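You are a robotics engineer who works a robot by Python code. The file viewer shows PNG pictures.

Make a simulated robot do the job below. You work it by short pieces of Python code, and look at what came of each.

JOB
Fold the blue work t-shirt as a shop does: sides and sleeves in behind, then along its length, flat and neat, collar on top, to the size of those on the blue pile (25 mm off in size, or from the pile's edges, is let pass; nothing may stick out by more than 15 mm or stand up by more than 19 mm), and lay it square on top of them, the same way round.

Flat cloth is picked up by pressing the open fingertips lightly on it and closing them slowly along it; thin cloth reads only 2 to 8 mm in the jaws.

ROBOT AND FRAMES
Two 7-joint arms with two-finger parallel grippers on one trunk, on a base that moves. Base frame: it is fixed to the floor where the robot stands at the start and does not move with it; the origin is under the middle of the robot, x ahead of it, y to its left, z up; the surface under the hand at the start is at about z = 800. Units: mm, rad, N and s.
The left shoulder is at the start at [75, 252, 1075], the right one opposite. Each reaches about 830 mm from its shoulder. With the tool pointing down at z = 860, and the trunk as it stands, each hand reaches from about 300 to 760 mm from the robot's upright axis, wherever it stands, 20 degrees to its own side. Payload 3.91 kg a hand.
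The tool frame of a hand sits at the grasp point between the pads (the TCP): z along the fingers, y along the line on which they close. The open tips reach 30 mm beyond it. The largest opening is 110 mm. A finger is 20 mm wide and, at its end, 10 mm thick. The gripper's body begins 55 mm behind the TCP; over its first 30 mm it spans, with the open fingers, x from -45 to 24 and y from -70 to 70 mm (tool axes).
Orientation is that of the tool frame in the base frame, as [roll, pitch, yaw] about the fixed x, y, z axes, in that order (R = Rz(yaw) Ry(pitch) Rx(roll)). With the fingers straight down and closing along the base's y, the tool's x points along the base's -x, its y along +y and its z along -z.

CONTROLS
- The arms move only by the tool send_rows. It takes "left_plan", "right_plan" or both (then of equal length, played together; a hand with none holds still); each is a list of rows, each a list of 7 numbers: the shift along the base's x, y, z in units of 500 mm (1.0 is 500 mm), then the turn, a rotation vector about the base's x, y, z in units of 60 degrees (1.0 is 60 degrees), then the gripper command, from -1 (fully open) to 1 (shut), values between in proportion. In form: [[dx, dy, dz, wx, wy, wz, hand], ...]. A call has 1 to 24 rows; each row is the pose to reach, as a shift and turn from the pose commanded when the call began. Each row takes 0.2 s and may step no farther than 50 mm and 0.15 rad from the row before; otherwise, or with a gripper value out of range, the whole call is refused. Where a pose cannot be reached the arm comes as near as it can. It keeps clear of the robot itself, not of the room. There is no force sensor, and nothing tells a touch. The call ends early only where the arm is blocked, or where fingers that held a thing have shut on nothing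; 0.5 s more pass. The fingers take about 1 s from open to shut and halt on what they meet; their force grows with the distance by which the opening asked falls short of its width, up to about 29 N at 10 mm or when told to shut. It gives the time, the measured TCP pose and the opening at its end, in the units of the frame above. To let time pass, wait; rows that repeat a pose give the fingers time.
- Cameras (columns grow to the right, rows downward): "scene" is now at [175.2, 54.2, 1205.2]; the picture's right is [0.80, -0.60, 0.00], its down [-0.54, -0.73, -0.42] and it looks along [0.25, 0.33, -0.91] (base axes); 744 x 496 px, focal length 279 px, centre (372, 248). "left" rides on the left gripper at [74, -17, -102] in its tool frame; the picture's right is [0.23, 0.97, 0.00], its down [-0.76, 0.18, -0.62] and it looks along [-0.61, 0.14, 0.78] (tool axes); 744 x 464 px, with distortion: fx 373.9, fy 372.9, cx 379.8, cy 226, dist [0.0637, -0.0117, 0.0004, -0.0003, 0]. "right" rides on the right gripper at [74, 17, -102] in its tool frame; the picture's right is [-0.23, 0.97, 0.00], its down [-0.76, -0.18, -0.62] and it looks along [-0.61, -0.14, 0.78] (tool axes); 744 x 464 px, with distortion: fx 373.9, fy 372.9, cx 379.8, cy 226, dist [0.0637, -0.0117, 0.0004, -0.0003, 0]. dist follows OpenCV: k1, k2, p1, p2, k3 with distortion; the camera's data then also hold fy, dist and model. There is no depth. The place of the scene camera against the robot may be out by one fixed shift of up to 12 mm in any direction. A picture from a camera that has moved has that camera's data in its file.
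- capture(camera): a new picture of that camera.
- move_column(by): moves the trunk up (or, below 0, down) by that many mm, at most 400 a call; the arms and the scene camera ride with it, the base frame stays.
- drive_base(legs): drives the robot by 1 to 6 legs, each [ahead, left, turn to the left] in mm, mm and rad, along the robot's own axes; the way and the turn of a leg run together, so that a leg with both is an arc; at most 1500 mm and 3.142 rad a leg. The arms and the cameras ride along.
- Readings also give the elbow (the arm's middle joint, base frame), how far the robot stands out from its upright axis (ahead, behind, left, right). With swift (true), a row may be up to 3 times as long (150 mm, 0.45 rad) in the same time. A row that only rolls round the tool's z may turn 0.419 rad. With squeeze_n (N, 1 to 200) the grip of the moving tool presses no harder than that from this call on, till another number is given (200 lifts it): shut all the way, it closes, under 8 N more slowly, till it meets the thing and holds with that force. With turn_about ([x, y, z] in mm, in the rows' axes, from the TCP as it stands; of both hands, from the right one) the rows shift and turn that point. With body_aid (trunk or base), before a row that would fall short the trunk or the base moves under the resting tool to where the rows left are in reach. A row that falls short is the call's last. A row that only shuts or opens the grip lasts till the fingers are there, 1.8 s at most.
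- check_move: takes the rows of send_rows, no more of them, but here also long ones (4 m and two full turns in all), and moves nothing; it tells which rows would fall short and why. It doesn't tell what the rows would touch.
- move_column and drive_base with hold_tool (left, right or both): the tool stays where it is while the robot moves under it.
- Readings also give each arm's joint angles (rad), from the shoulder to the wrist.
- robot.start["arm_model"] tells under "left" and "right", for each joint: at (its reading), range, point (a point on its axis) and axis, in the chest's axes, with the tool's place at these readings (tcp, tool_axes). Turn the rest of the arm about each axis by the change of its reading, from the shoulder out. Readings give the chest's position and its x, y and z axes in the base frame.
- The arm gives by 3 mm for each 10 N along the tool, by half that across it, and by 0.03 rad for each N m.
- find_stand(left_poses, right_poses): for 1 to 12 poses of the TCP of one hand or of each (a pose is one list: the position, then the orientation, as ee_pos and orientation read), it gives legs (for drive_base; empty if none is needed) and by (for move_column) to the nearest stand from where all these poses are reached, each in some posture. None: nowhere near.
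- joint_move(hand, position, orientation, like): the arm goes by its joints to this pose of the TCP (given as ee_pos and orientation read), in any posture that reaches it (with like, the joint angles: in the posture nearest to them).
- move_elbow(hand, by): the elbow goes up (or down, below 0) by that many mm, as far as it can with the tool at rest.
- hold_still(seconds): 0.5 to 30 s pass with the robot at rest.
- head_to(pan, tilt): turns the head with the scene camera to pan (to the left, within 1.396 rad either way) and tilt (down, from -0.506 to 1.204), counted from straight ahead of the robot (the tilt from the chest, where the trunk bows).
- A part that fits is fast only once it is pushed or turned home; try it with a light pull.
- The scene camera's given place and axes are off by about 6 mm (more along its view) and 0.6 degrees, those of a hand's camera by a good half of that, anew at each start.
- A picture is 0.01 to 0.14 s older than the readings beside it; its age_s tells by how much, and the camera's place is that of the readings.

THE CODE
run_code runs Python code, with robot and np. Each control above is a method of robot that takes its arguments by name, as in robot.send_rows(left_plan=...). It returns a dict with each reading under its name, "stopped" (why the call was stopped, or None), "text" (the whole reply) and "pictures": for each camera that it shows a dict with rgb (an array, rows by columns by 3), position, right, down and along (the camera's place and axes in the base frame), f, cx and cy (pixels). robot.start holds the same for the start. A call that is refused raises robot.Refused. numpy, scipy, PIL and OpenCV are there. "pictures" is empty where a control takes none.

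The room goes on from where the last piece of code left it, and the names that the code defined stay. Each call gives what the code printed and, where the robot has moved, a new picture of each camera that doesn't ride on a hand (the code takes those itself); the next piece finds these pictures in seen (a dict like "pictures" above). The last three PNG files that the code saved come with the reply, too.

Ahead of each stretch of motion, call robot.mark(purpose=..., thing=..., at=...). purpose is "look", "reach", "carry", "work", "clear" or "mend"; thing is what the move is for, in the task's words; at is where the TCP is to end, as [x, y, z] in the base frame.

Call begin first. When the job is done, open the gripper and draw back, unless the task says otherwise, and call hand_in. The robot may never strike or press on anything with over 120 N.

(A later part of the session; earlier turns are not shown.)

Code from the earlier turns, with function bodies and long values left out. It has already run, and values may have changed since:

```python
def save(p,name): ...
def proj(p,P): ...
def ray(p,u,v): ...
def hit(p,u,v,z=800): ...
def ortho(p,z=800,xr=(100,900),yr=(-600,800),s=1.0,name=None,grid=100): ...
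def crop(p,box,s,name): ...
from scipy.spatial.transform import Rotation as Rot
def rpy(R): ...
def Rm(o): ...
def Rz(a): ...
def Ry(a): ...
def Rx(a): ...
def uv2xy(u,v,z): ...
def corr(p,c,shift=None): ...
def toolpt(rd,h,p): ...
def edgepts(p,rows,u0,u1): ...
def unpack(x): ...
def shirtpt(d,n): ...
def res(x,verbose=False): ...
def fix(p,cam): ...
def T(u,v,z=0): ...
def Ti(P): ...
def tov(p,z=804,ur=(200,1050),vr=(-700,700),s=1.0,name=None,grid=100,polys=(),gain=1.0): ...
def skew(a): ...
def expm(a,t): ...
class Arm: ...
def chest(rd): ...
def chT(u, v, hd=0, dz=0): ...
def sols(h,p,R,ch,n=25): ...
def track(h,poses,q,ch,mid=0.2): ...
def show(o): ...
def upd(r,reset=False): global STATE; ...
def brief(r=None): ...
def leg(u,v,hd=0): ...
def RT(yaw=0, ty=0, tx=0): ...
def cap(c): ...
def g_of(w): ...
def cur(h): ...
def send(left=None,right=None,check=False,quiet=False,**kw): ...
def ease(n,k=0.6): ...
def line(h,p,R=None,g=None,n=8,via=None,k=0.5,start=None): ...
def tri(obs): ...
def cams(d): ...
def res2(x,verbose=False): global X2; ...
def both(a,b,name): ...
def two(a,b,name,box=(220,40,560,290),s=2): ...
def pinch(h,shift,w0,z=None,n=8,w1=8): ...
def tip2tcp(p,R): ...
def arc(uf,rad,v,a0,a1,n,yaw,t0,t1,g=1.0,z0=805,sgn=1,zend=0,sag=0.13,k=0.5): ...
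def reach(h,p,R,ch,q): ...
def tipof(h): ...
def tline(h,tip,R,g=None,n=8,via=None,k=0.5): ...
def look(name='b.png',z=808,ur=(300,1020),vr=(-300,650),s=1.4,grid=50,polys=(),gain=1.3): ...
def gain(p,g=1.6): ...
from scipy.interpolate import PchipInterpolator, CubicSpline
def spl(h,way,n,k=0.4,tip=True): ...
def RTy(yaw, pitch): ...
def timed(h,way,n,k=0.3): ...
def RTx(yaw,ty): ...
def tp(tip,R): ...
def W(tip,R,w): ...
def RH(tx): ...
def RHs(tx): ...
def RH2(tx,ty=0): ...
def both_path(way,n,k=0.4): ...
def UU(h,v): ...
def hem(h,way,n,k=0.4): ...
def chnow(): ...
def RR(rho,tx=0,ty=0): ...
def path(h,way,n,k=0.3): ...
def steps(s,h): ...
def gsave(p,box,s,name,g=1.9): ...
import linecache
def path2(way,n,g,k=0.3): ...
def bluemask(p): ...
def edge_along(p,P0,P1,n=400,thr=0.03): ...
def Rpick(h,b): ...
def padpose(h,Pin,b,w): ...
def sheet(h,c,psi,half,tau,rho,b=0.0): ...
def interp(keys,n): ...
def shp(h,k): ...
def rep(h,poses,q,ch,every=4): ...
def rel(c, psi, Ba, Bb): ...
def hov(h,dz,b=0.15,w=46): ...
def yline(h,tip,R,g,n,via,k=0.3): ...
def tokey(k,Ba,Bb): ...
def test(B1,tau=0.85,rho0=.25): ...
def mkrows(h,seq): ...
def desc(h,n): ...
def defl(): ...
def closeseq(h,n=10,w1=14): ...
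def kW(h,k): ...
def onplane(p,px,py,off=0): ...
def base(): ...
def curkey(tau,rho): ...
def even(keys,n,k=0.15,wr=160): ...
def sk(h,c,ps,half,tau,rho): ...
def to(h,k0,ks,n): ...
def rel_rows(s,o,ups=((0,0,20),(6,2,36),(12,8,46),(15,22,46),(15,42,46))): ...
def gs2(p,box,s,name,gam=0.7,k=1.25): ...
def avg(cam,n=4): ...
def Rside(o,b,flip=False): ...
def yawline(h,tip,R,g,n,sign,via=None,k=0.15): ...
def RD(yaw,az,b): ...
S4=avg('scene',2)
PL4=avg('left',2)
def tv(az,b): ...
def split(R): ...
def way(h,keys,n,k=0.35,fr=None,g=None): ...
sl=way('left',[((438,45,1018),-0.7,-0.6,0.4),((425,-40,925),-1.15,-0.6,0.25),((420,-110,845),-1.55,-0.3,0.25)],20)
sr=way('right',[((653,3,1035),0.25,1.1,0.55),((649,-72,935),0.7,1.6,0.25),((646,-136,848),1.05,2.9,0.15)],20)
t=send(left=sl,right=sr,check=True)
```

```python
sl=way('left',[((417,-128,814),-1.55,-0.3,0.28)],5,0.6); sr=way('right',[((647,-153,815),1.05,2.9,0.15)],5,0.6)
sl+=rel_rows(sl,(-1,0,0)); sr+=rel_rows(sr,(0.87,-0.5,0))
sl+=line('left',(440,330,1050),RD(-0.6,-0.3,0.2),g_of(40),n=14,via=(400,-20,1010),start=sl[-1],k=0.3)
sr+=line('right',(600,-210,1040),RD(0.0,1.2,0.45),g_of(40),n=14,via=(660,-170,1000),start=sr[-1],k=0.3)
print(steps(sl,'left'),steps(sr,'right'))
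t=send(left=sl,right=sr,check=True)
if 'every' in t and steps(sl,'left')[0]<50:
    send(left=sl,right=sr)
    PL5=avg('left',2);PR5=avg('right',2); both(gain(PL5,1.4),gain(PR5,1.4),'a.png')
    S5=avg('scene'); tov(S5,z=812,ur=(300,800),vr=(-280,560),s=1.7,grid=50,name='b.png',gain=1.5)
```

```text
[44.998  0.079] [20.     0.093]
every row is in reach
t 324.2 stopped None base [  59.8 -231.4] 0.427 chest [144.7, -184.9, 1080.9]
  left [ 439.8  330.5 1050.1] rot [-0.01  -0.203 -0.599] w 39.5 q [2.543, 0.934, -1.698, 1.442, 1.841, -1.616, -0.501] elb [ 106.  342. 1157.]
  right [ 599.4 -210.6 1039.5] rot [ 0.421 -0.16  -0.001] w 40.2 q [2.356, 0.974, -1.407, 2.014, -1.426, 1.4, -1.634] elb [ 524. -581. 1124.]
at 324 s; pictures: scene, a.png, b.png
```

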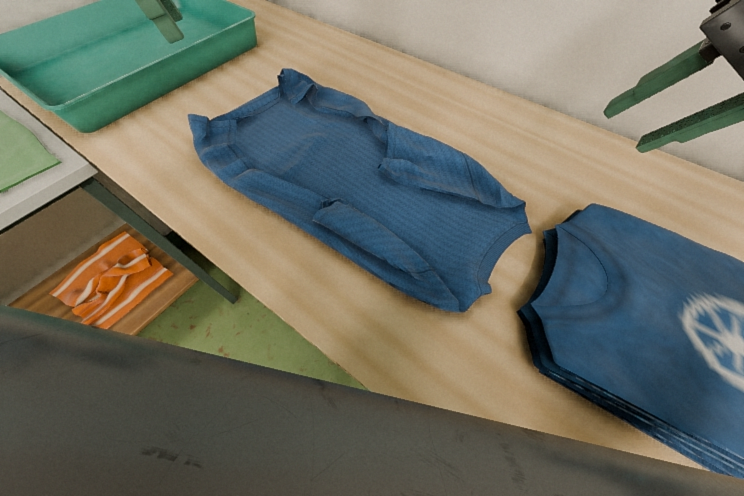

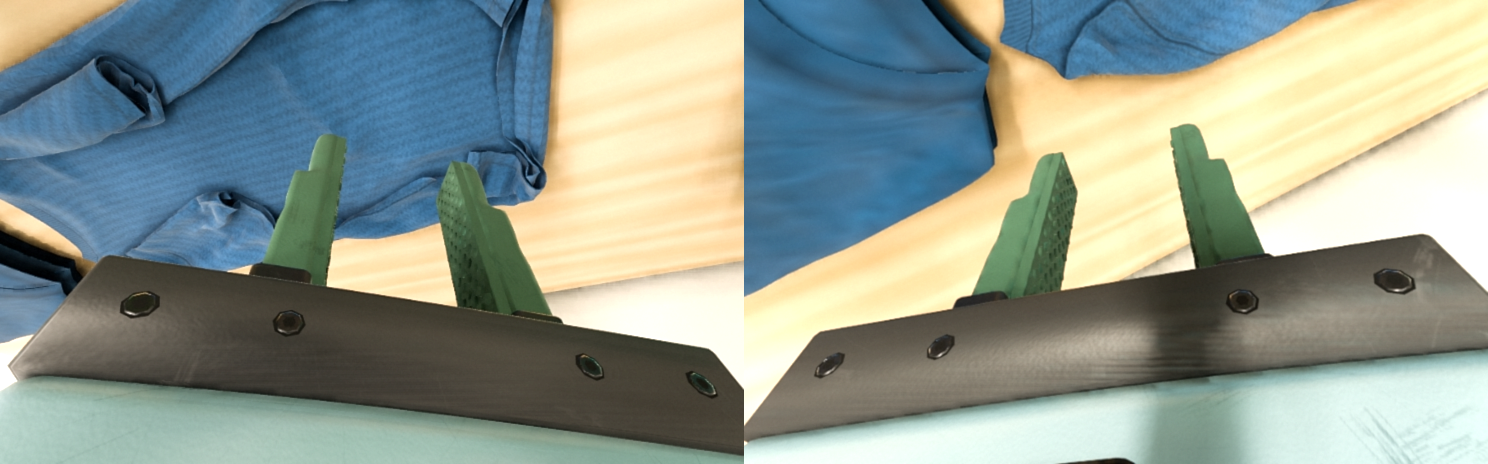

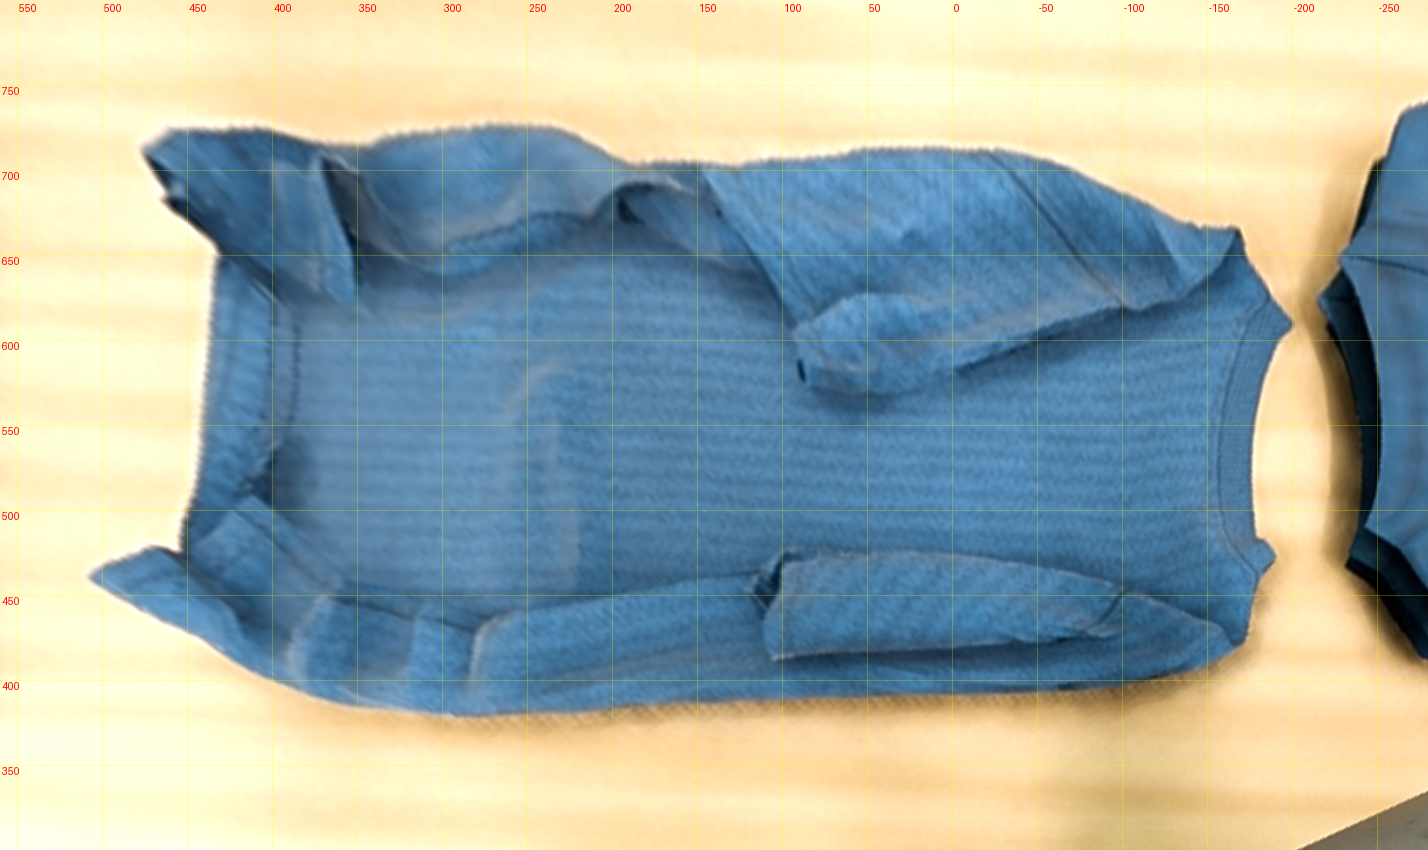

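```python
gs2(PL5,(0,0,330,290),4,'a.png'); gs2(S5,(170,50,560,330),3.8,'b.png'); gs2(PL5,(330,0,580,260),4,'c.png')
```

```text
at 324 s; pictures: a.png, b.png, c.png
```

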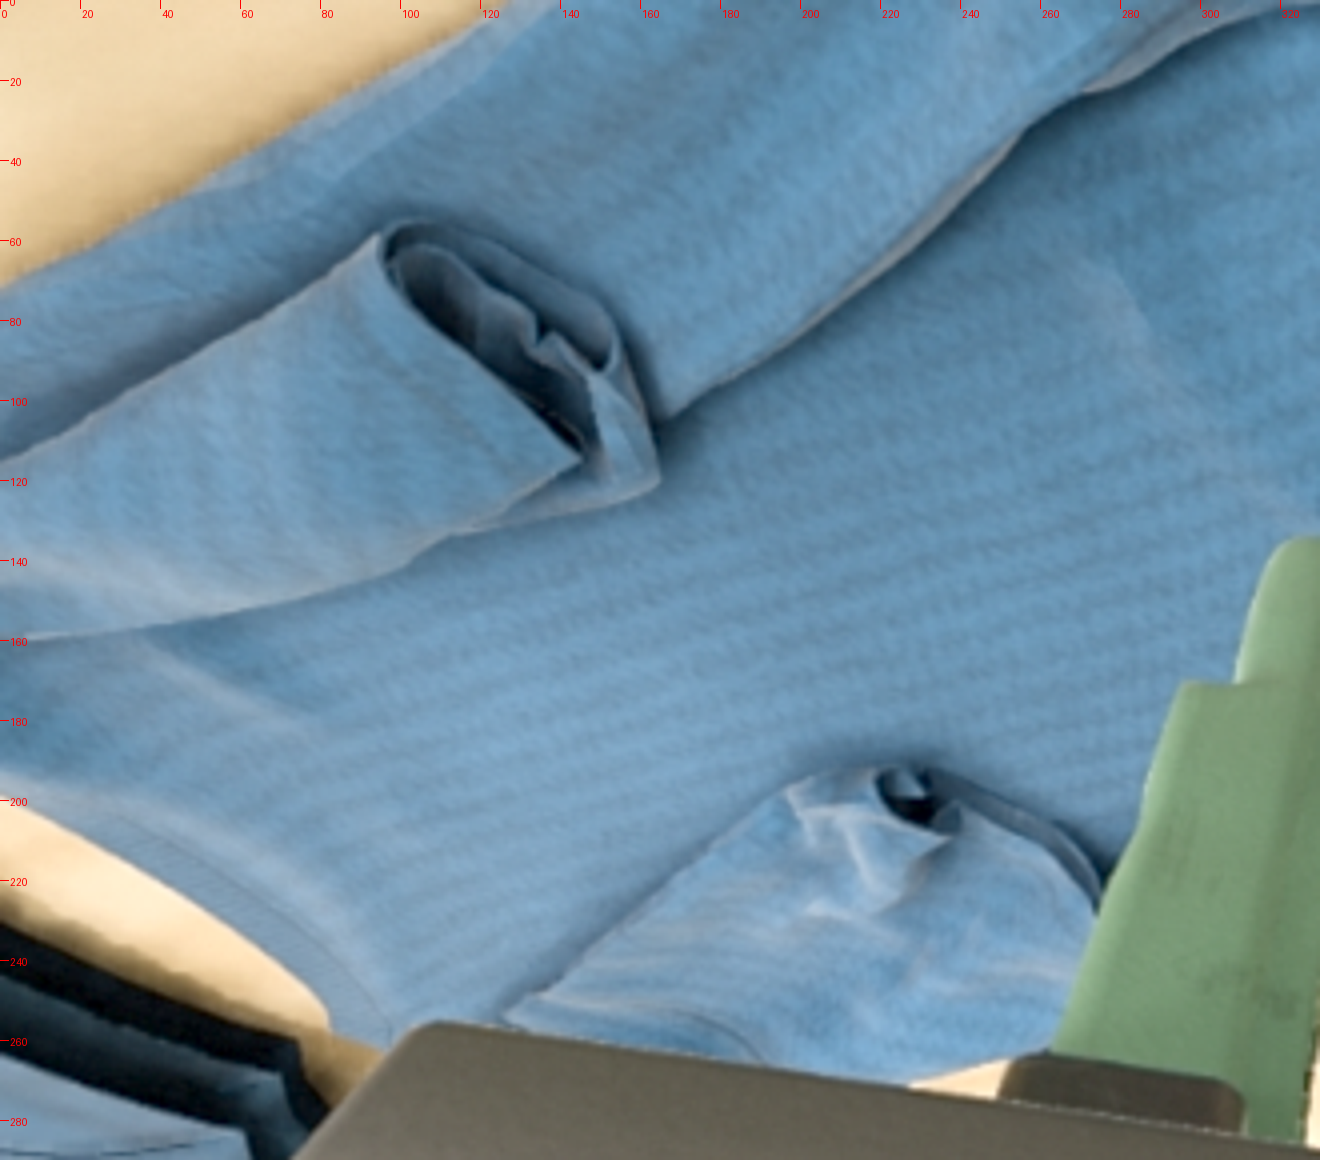

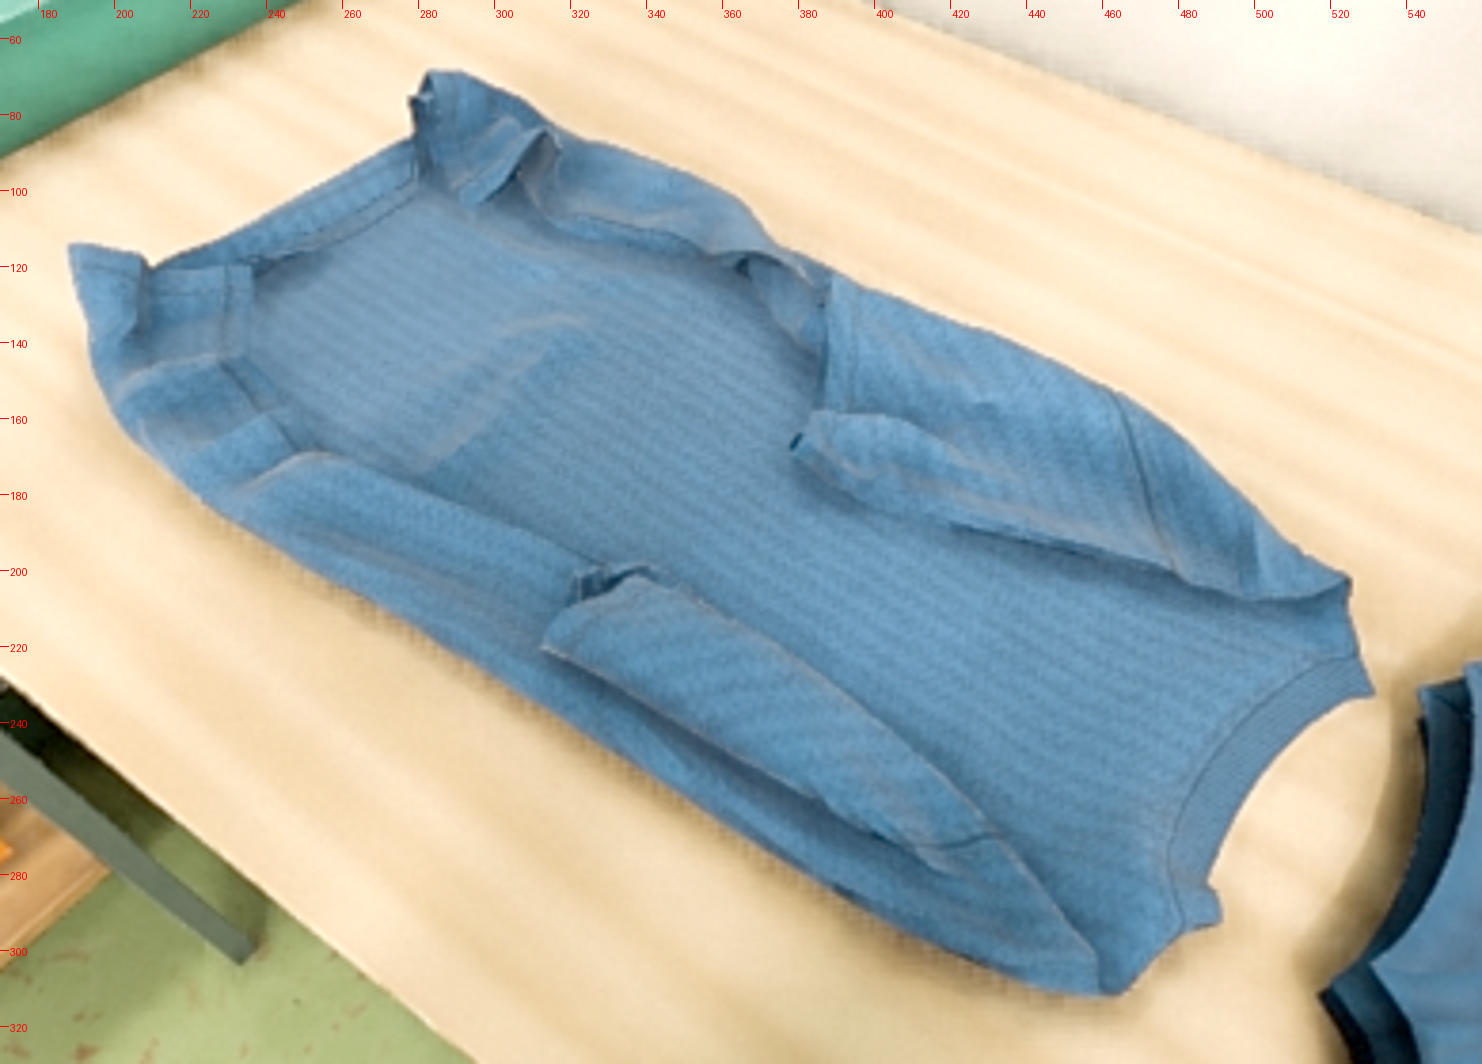

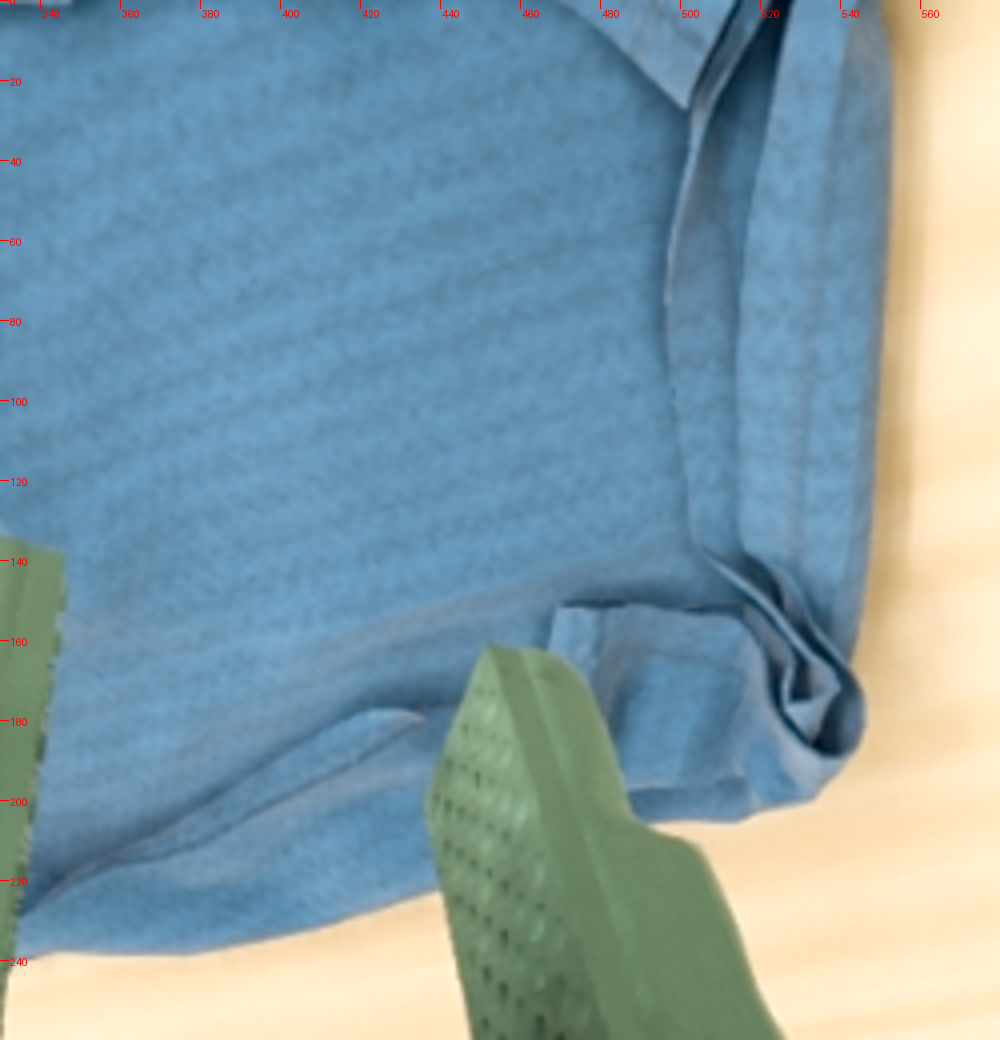

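```python
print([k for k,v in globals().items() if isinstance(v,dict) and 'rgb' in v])
S00=fix(robot.start['pictures']['scene'],'scene')
tov(S00,z=804,ur=(120,1020),vr=(-150,700),s=1.3,grid=50,name='b.png',gain=1.3)
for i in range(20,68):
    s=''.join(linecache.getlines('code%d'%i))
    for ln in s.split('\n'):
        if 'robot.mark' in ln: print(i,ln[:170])
```

```text
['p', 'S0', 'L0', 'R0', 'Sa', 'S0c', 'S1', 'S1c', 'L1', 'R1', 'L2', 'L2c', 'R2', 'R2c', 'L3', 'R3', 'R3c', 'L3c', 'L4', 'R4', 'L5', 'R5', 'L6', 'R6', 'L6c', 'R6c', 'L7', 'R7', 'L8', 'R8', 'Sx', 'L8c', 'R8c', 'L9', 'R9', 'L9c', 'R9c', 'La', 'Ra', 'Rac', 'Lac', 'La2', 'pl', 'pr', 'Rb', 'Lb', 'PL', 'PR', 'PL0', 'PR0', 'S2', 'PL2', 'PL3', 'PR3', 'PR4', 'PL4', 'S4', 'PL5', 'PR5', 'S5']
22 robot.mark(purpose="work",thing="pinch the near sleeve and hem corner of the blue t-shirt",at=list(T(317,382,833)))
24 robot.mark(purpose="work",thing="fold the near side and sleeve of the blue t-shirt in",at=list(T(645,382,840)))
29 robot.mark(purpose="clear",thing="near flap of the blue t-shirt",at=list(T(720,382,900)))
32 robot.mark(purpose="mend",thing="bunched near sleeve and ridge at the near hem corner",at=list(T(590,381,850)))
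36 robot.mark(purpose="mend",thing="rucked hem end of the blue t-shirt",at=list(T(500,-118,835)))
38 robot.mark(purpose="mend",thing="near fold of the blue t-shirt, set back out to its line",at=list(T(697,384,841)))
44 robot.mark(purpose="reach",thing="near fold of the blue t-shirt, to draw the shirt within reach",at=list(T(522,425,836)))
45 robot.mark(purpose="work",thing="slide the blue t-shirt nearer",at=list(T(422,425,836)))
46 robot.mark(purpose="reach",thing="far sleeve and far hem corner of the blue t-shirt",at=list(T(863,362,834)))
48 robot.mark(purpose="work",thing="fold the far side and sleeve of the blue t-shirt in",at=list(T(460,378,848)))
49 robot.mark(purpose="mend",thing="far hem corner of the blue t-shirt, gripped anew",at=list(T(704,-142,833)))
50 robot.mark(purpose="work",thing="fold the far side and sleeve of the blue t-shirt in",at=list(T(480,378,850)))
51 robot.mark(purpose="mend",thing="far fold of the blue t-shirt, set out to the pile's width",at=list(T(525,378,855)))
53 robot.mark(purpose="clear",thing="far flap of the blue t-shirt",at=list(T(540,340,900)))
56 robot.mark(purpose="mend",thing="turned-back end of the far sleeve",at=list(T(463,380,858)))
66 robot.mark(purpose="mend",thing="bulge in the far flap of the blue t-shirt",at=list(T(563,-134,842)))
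at 324 s; pictures: b.png
```

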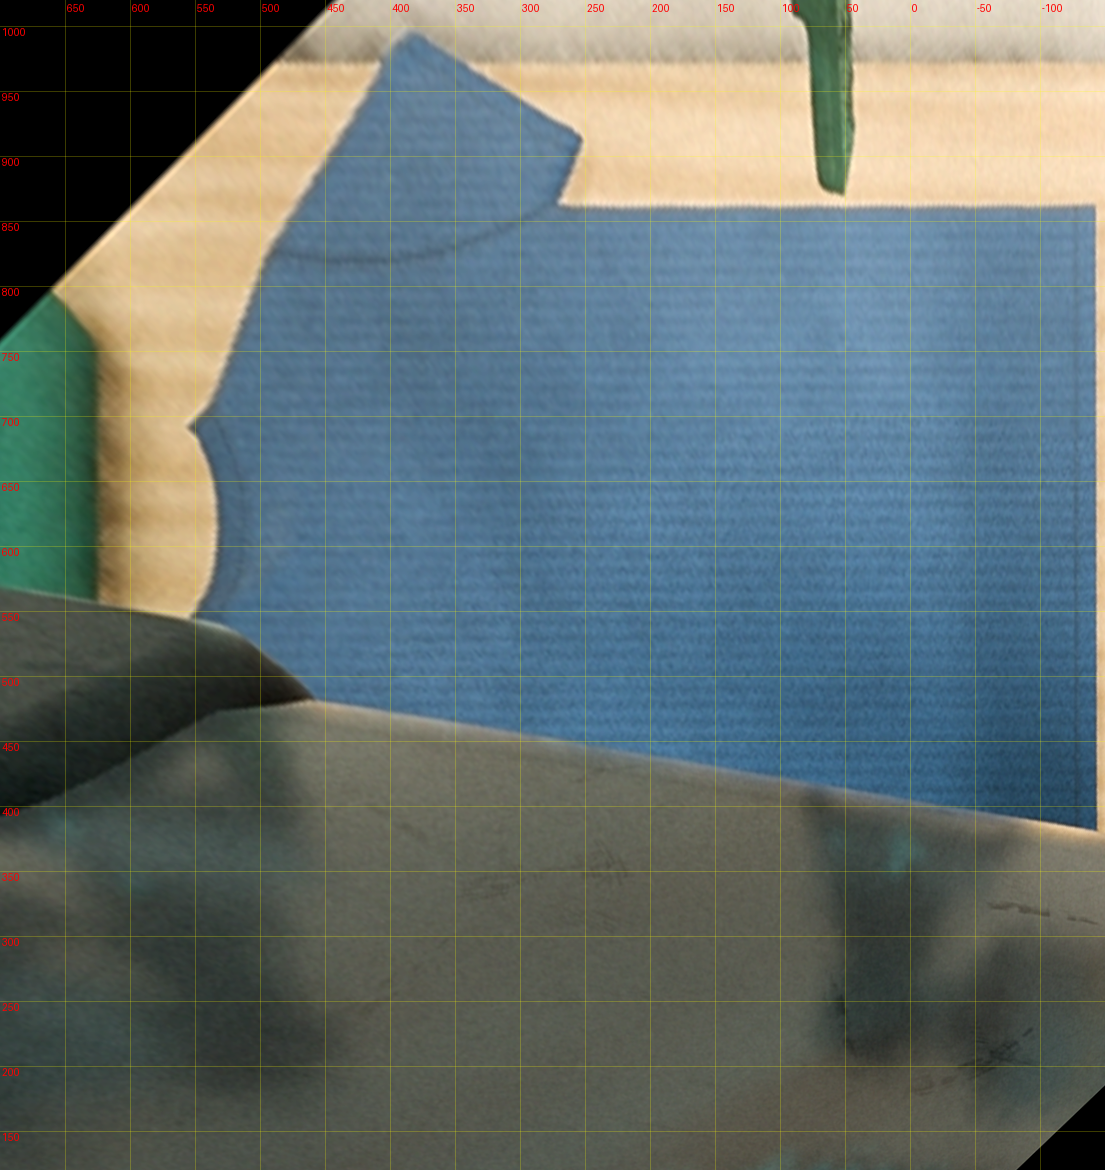

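```python
for k,(a,b) in{'near cuff top':((335,201),(145,114)),'near cuff low':((322,199),(164,120)),'near cuff outer':((313,220),(95,58)),'near hem flap corner':((236,120),(502,27)),'far hem flap corner':((294,104),(469,151)),
  'far cuff tip':((378,167),(222,192)),'far cuff fold':((384,158),(236,210)),'far hem fold corner':((283,69),(541,188))}.items(): print(k,tri([(S5,*a),(PL5,*b)]))
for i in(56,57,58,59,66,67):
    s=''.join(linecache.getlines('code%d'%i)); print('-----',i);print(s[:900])
```

```text
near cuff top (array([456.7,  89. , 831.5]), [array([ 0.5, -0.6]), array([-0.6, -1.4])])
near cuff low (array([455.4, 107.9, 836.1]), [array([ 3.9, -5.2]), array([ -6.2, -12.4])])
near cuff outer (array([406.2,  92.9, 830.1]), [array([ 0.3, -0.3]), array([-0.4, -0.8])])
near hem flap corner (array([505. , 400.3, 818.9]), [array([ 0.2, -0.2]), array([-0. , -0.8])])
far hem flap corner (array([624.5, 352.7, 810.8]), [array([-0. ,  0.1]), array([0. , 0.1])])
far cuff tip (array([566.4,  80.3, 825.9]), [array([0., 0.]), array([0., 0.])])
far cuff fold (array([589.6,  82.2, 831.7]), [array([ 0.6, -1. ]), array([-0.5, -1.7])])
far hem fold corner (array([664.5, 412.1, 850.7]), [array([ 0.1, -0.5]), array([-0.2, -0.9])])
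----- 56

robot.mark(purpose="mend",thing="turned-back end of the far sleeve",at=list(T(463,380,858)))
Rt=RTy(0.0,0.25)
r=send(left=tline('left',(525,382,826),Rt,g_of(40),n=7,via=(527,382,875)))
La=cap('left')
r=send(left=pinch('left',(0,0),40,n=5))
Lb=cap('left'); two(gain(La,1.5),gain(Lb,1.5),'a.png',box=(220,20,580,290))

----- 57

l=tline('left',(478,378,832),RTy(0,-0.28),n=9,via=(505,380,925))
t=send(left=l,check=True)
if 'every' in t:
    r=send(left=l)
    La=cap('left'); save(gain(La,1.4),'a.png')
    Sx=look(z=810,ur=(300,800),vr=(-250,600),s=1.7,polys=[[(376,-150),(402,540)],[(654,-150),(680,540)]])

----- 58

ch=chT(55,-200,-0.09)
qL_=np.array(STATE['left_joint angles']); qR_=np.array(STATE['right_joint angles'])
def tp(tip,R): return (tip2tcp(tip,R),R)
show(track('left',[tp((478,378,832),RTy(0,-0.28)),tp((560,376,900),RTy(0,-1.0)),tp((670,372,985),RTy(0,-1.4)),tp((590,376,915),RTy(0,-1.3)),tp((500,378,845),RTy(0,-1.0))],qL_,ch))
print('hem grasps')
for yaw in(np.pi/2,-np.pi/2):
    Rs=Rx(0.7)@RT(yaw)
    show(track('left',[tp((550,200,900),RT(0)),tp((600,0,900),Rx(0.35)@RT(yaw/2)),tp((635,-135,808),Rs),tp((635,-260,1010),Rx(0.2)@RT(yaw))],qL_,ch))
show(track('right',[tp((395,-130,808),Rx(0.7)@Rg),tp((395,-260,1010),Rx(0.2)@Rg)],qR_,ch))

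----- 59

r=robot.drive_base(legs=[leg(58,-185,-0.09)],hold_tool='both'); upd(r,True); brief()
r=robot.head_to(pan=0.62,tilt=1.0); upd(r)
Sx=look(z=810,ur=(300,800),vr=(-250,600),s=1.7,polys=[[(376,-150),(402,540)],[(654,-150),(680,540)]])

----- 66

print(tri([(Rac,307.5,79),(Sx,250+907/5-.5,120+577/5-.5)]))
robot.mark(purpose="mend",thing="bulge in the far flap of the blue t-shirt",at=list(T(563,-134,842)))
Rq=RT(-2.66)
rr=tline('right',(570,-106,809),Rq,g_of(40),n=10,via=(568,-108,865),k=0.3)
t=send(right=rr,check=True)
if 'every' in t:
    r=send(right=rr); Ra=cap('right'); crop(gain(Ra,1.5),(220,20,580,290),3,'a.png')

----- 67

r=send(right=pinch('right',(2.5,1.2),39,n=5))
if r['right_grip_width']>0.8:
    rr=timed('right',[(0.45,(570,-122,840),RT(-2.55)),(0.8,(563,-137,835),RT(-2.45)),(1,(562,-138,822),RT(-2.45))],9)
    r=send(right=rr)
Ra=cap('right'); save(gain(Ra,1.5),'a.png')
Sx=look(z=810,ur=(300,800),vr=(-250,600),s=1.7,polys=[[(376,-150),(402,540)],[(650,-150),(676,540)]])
at 324 s; pictures: none, as the robot has not moved
```

```python
robot.mark(purpose='mend',thing='near sleeve and near side of the blue t-shirt, folded in anew',at=list(T(450,84,855)))
r=robot.drive_base(legs=[leg(60,132,0.02)]); upd(r,True); print(r['stopped'])
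r=robot.head_to(pan=0.05,tilt=1.1); upd(r)
oC=np.array([0.85,0.53,0]); oH=np.array([0.98,-0.2,0])
RC=Rside(oC,0.3); RHm=Rside(oH,0.2)
sl=yawline('left',(497,402,868),RHm,g_of(36),13,0,via=(510,410,950),k=0.5)
sr=yawline('right',(455,86,878),RC,g_of(34),13,0,via=(465,70,950),k=0.5)
print(steps(sl,'left'),steps(sr,'right'))
t=send(left=sl,right=sr,check=True)
if 'every' in t and not r['stopped']:
    send(left=sl,right=sr)
    PL6=avg('left',2);PR6=avg('right',2);S6=avg('scene',2)
    gs2(PL6,(150,0,600,300),3,'a.png'); gs2(PR6,(150,0,600,300),3,'c.png')
```

```text
None
[23.356  0.085] [24.548  0.097]
every row is in reach
t 331.9 stopped None base [ 54.1 125.4] 0.038 chest [91.1, 146.6, 1080.4]
  left [502.2 399.2 897.9] rot [-0.137  0.177 -1.765] w 36.8 q [2.342, 0.887, -1.801, 1.925, 1.812, -1.609, -0.792] elb [ 344.  629. 1113.]
  right [462.5  88.7 906.1] rot [-0.277  0.154 -1.009] w 34.3 q [2.281, 0.312, -1.695, 1.813, -1.196, 1.637, -0.611] elb [ 465. -185. 1117.]
at 332 s; pictures: scene, a.png, c.png
```

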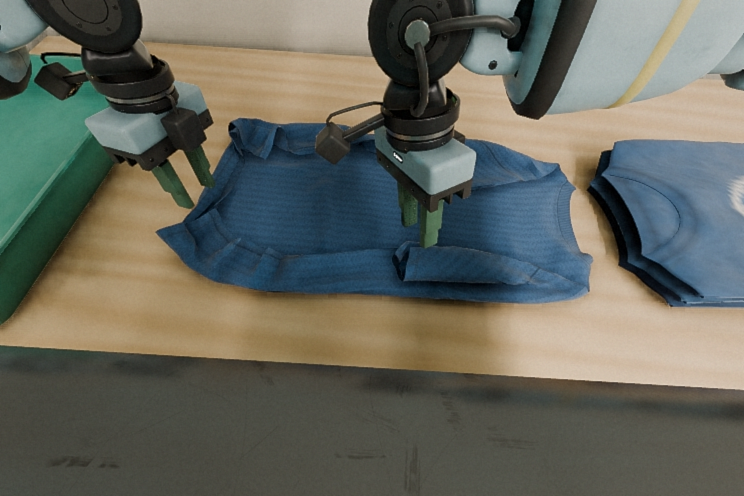

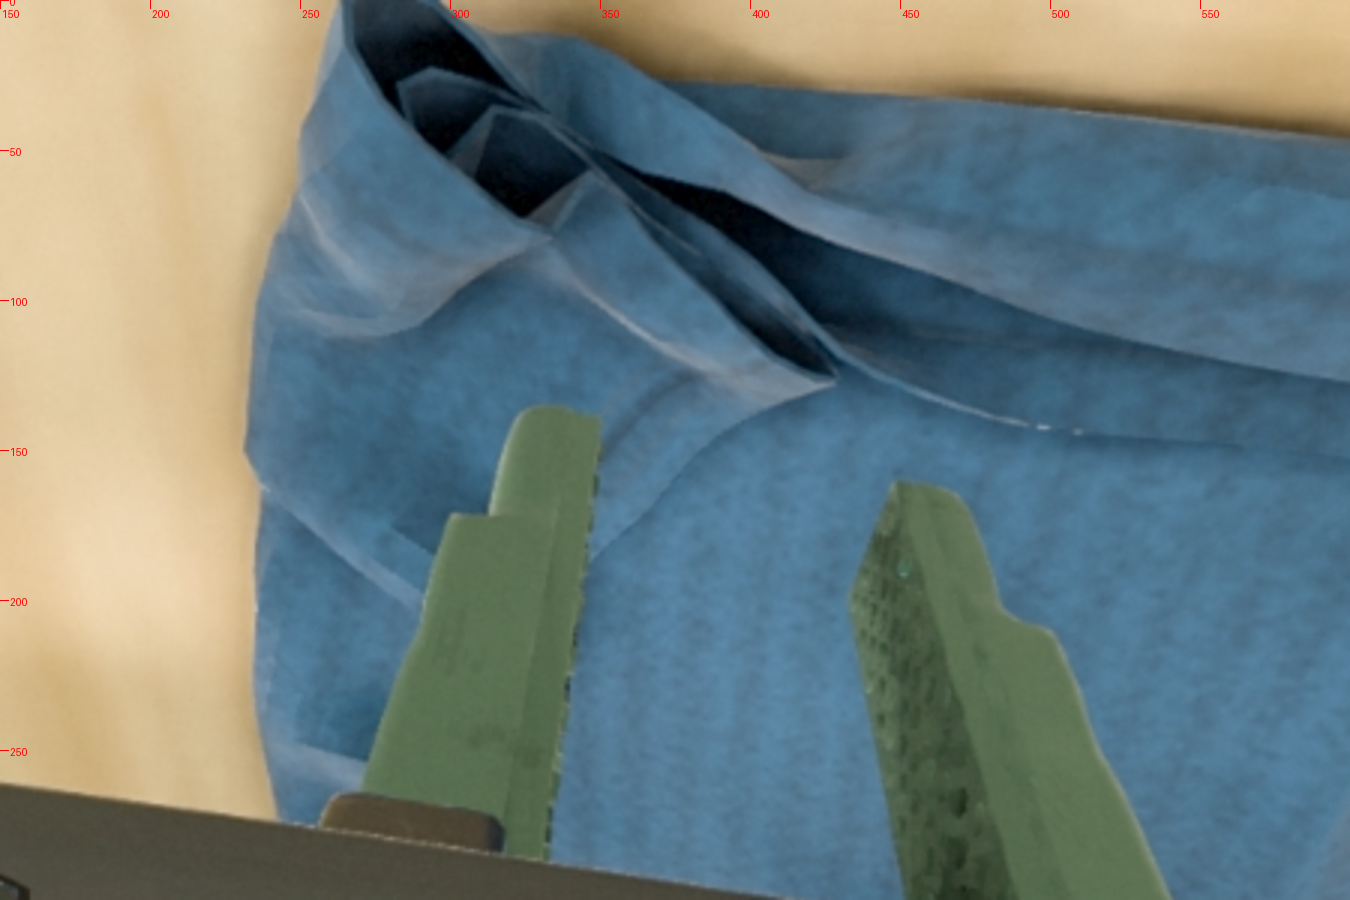

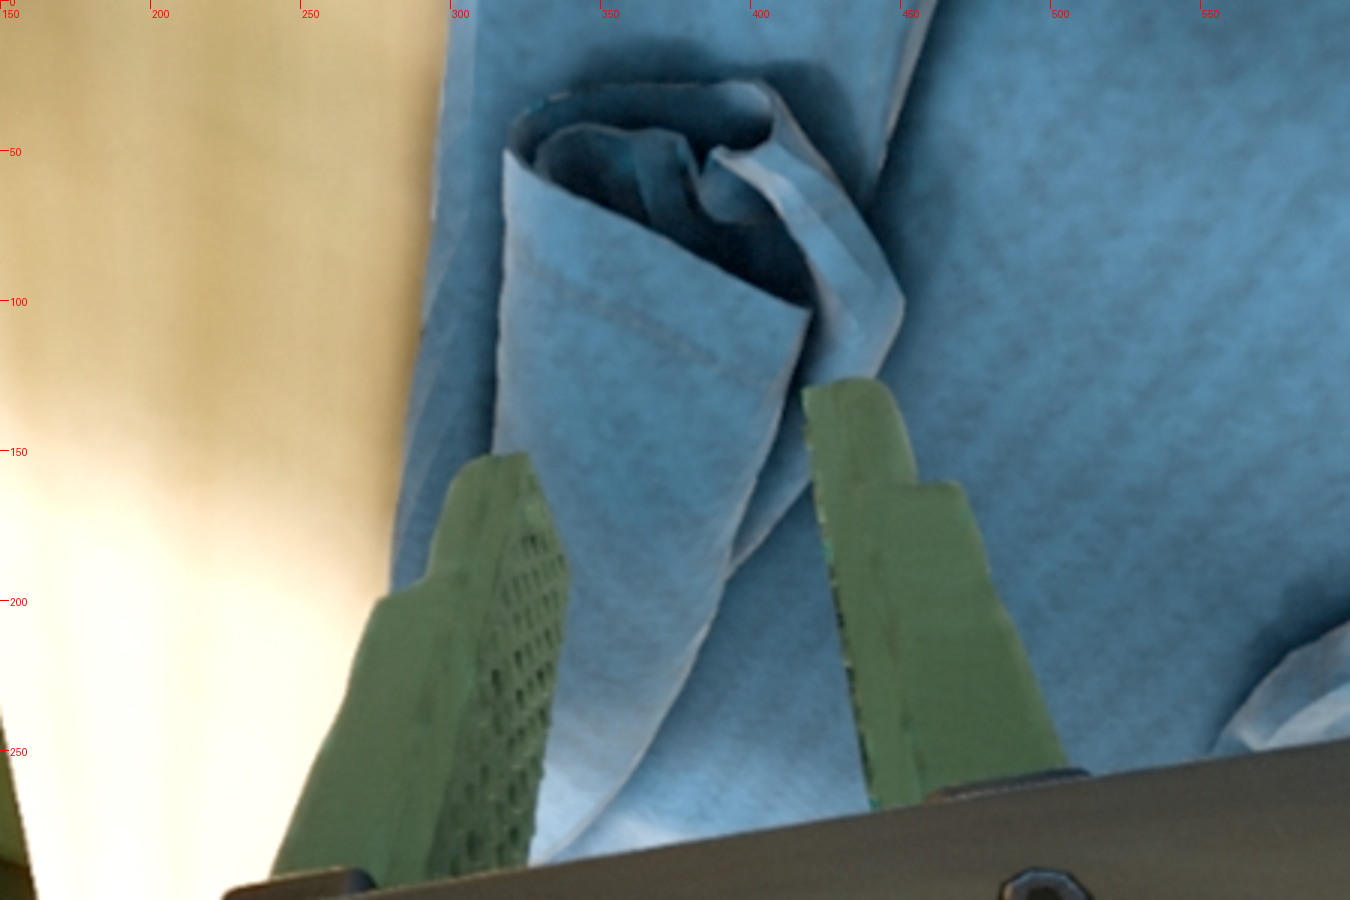

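```python
for k,(a,b) in{'top':((145,114),(420,104)),'low':((164,120),(451,100)),'outer':((95,58),(318,50)),'inner peak':((138,83),(389,49)),'inner valley':((150,93),(408,45)),'meet':((110,134),(392,192))}.items(): print(k,tri([(PL5,*a),(PR6,*b)]))
print('hem corner',tri([(PL5,502,27),(PL6,428,126),(S5,236,120)]))
for z in(824,830): tov(PR6,z=z,ur=(390,500),vr=(20,130),s=8,grid=10,name='a.png' if z==824 else 'x.png',gain=1.8)
tov(PL5,z=824,ur=(390,500),vr=(20,130),s=8,grid=10,name='b.png',gain=1.8)
tov(S6,z=824,ur=(390,500),vr=(20,130),s=8,grid=10,name='c.png',gain=2.2)
```

```text
top (array([458.8,  91.1, 832.3]), [array([2.8, 0.3]), array([-4.1,  2. ])])
low (array([471.2,  97.1, 827.6]), [array([2.2, 0.5]), array([-3.6,  1.3])])
outer (array([407. ,  93.9, 830.5]), [array([1.3, 0. ]), array([-1.4,  1.1])])
inner peak (array([436.2, 105.1, 826.4]), [array([3.1, 0.4]), array([-4.4,  2.4])])
inner valley (array([444.5, 113. , 833.8]), [array([3. , 0.5]), array([-4.7,  2.3])])
meet (array([465.7,  31.7, 823.9]), [array([-1. ,  0.2]), array([ 1.1, -1. ])])
hem corner (array([504.1, 399.3, 820.2]), [array([-1.2, -0.6]), array([ 0.8, -0.9]), array([-0.1, -0.4])])
at 332 s; pictures: x.png, b.png, c.png
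```

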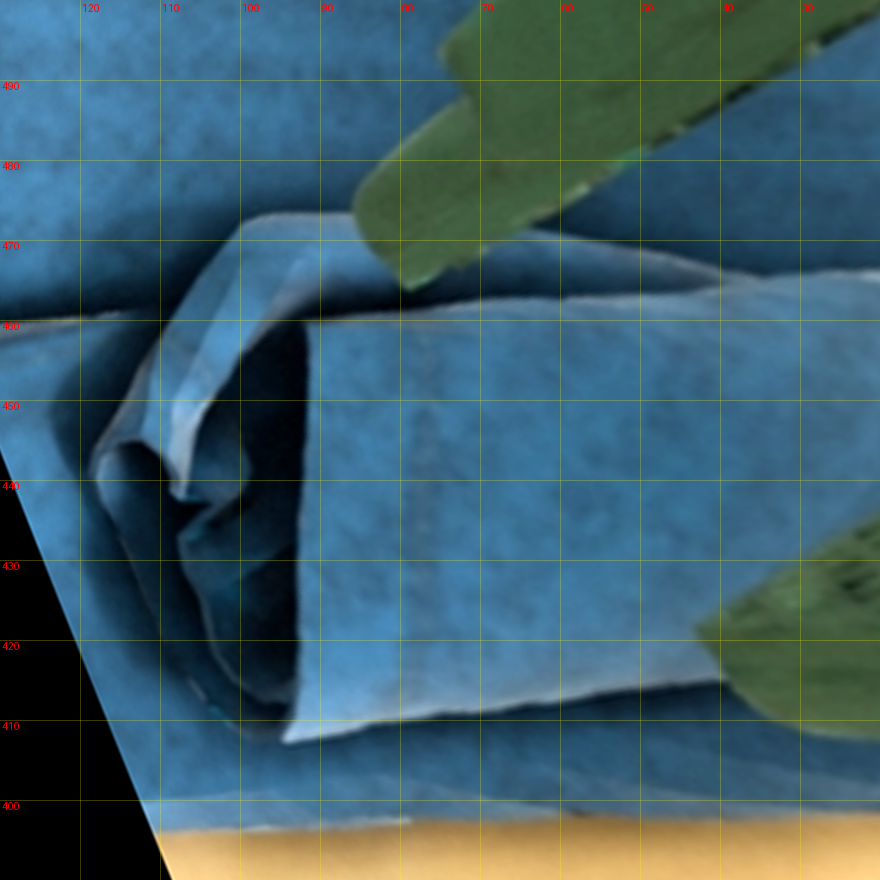

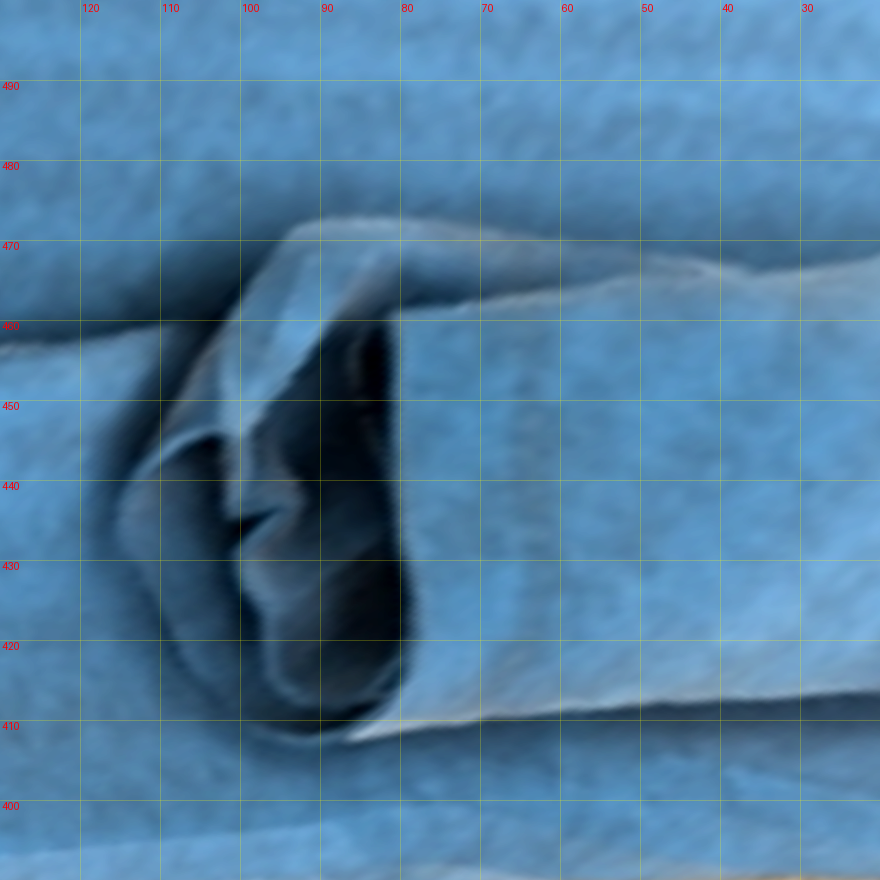

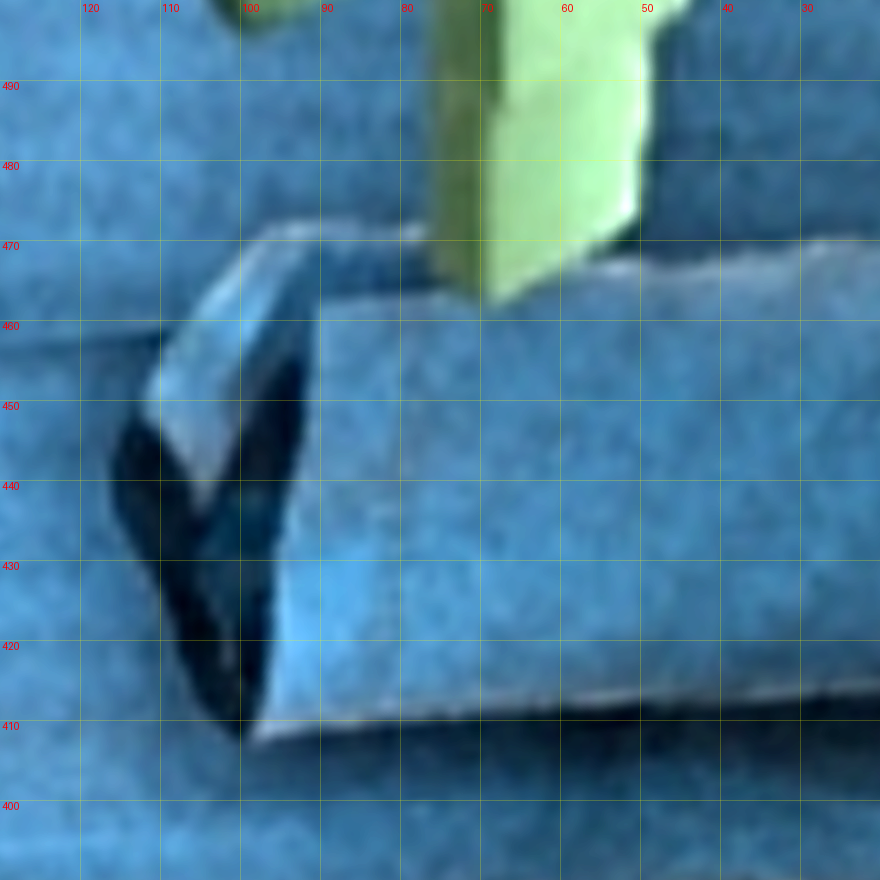

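```python
oC=np.array([0.1,1,0]); RC=Rside(oC,0.35); C=np.array([443,80.5,826])
oH=np.array([0.6,-0.8,0]); RHm=Rside(oH,0.2); Hc=np.array([486,400,811.5])
sr=spl('right',[(C-RC[:,2]*28,RC,g_of(30)),(C,RC,g_of(30))],11,k=0.5)
sl=spl('left',[(Hc-RHm[:,2]*30,RHm,g_of(36)),(Hc,RHm,g_of(36))],11,k=0.5)
print(steps(sl,'left'),steps(sr,'right'))
t=send(left=sl,right=sr,check=True)
if 'every' in t and max(steps(sl,'left')[1],steps(sr,'right')[1])<0.15:
    send(left=sl,right=sr); defl()
    pl=cap('left');pr=cap('right'); two(gain(pl,1.6),gain(pr,1.6),'a.png',box=(220,20,580,290))
```

```text
[16.678  0.096] [20.24   0.118]
every row is in reach
t 334.8 stopped None base [ 54.1 125.4] 0.038 chest [91.1, 146.5, 1081.0]
  left [489.2 393.1 842. ] rot [-0.082  0.249 -2.485] w 36.8 q [2.244, 0.853, -1.85, 2.021, 1.597, -1.562, -1.375] elb [ 355.  622. 1091.]
  right [443.5  88.4 853.9] rot [-0.345  0.017 -0.096] w 30.4 q [2.213, 0.204, -1.772, 1.925, -1.459, 1.703, -1.3] elb [ 472. -149. 1094.]
left defl [-0.4 -2.1  1.1] pads [array([474.8, 412.2, 816.2]), array([496.5, 383.5, 808.9])]
right defl [-0.5 -2.3 -0.3] pads [array([441.1,  64.1, 830.8]), array([443.9,  92.5, 820.5])]
at 335 s; pictures: scene, a.png
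```

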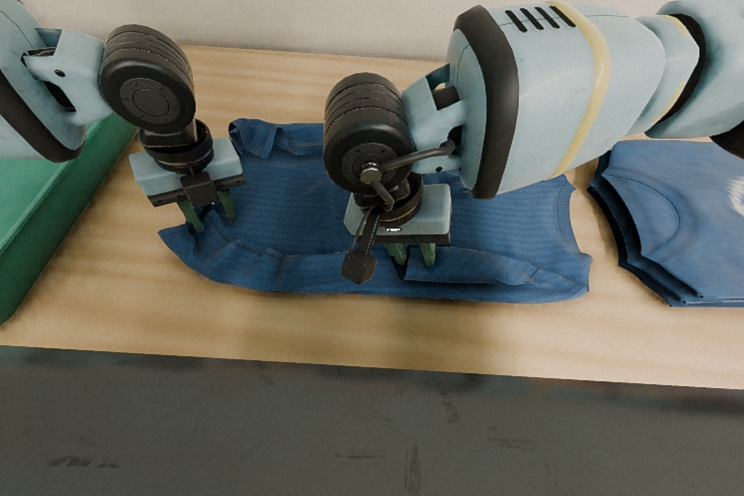

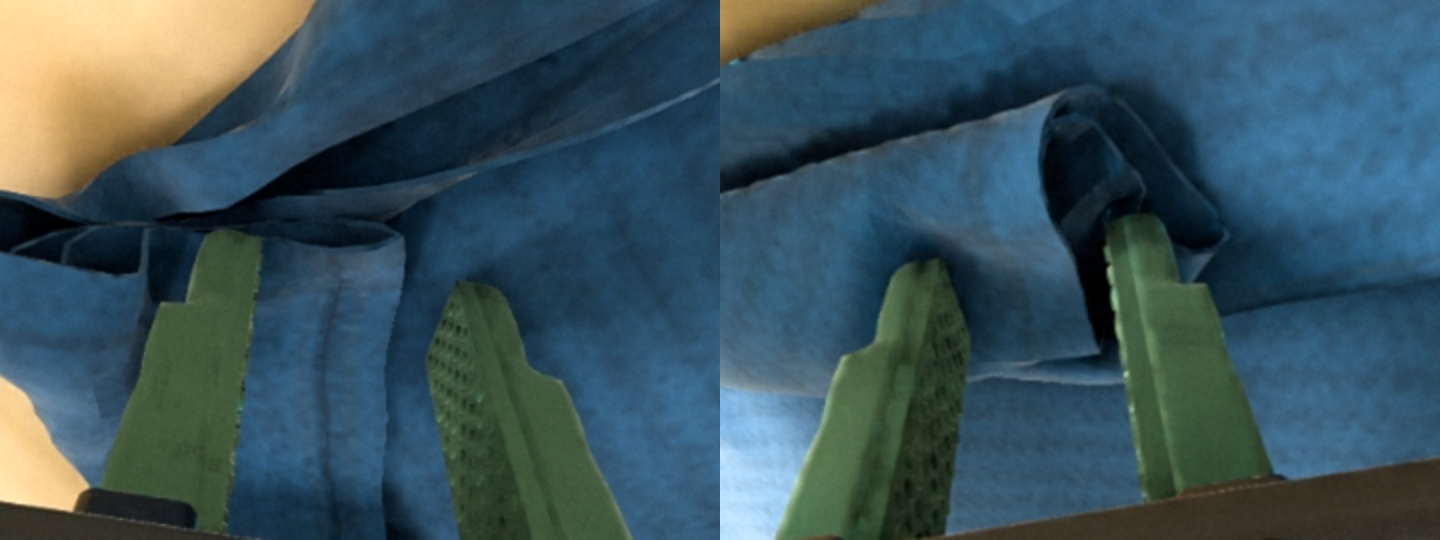

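```python
sl=[W(Hc+np.array([0,0,-3.0])*s,RHm,36-25*s) for s in np.arange(1,7)/6]+[W(Hc+[0,0,-3],RHm,0)]
sr=[W(C+np.array([0,-1,-1.5])*s,RC,30-19*s) for s in np.arange(1,7)/6]+[W(C+[0,-1,-1.5],RC,0)]
sl+=[W(Hc+[0,0,-3]+np.array([4,14,38])*s,RHm,0) for s in ease(5)]
sr+=[W(C+[0,-1,-1.5]+np.array([14,-6,45])*s,RC,0) for s in ease(5)]
send(left=sl,right=sr)
pl=cap('left');pr=cap('right'); two(gain(pl,1.6),gain(pr,1.6),'a.png',box=(170,0,610,300))
S4=avg('scene',2); gs2(S4,(140,130,600,320),3.2,'c.png')
```

```text
t 353.2 stopped None base [ 54.1 125.4] 0.038 chest [91.1, 146.6, 1081.0]
  left [493.2 407.2 876.2] rot [-0.081  0.244 -2.483] w 3.1 q [2.297, 0.897, -1.806, 2.019, 1.651, -1.627, -1.424] elb [ 343.  631. 1103.]
  right [457.8  81.9 897.5] rot [-0.343  0.019 -0.096] w 2.8 q [2.311, 0.232, -1.742, 1.906, -1.367, 1.73, -1.363] elb [ 468. -159. 1127.]
at 353 s; pictures: scene, a.png, c.png
```

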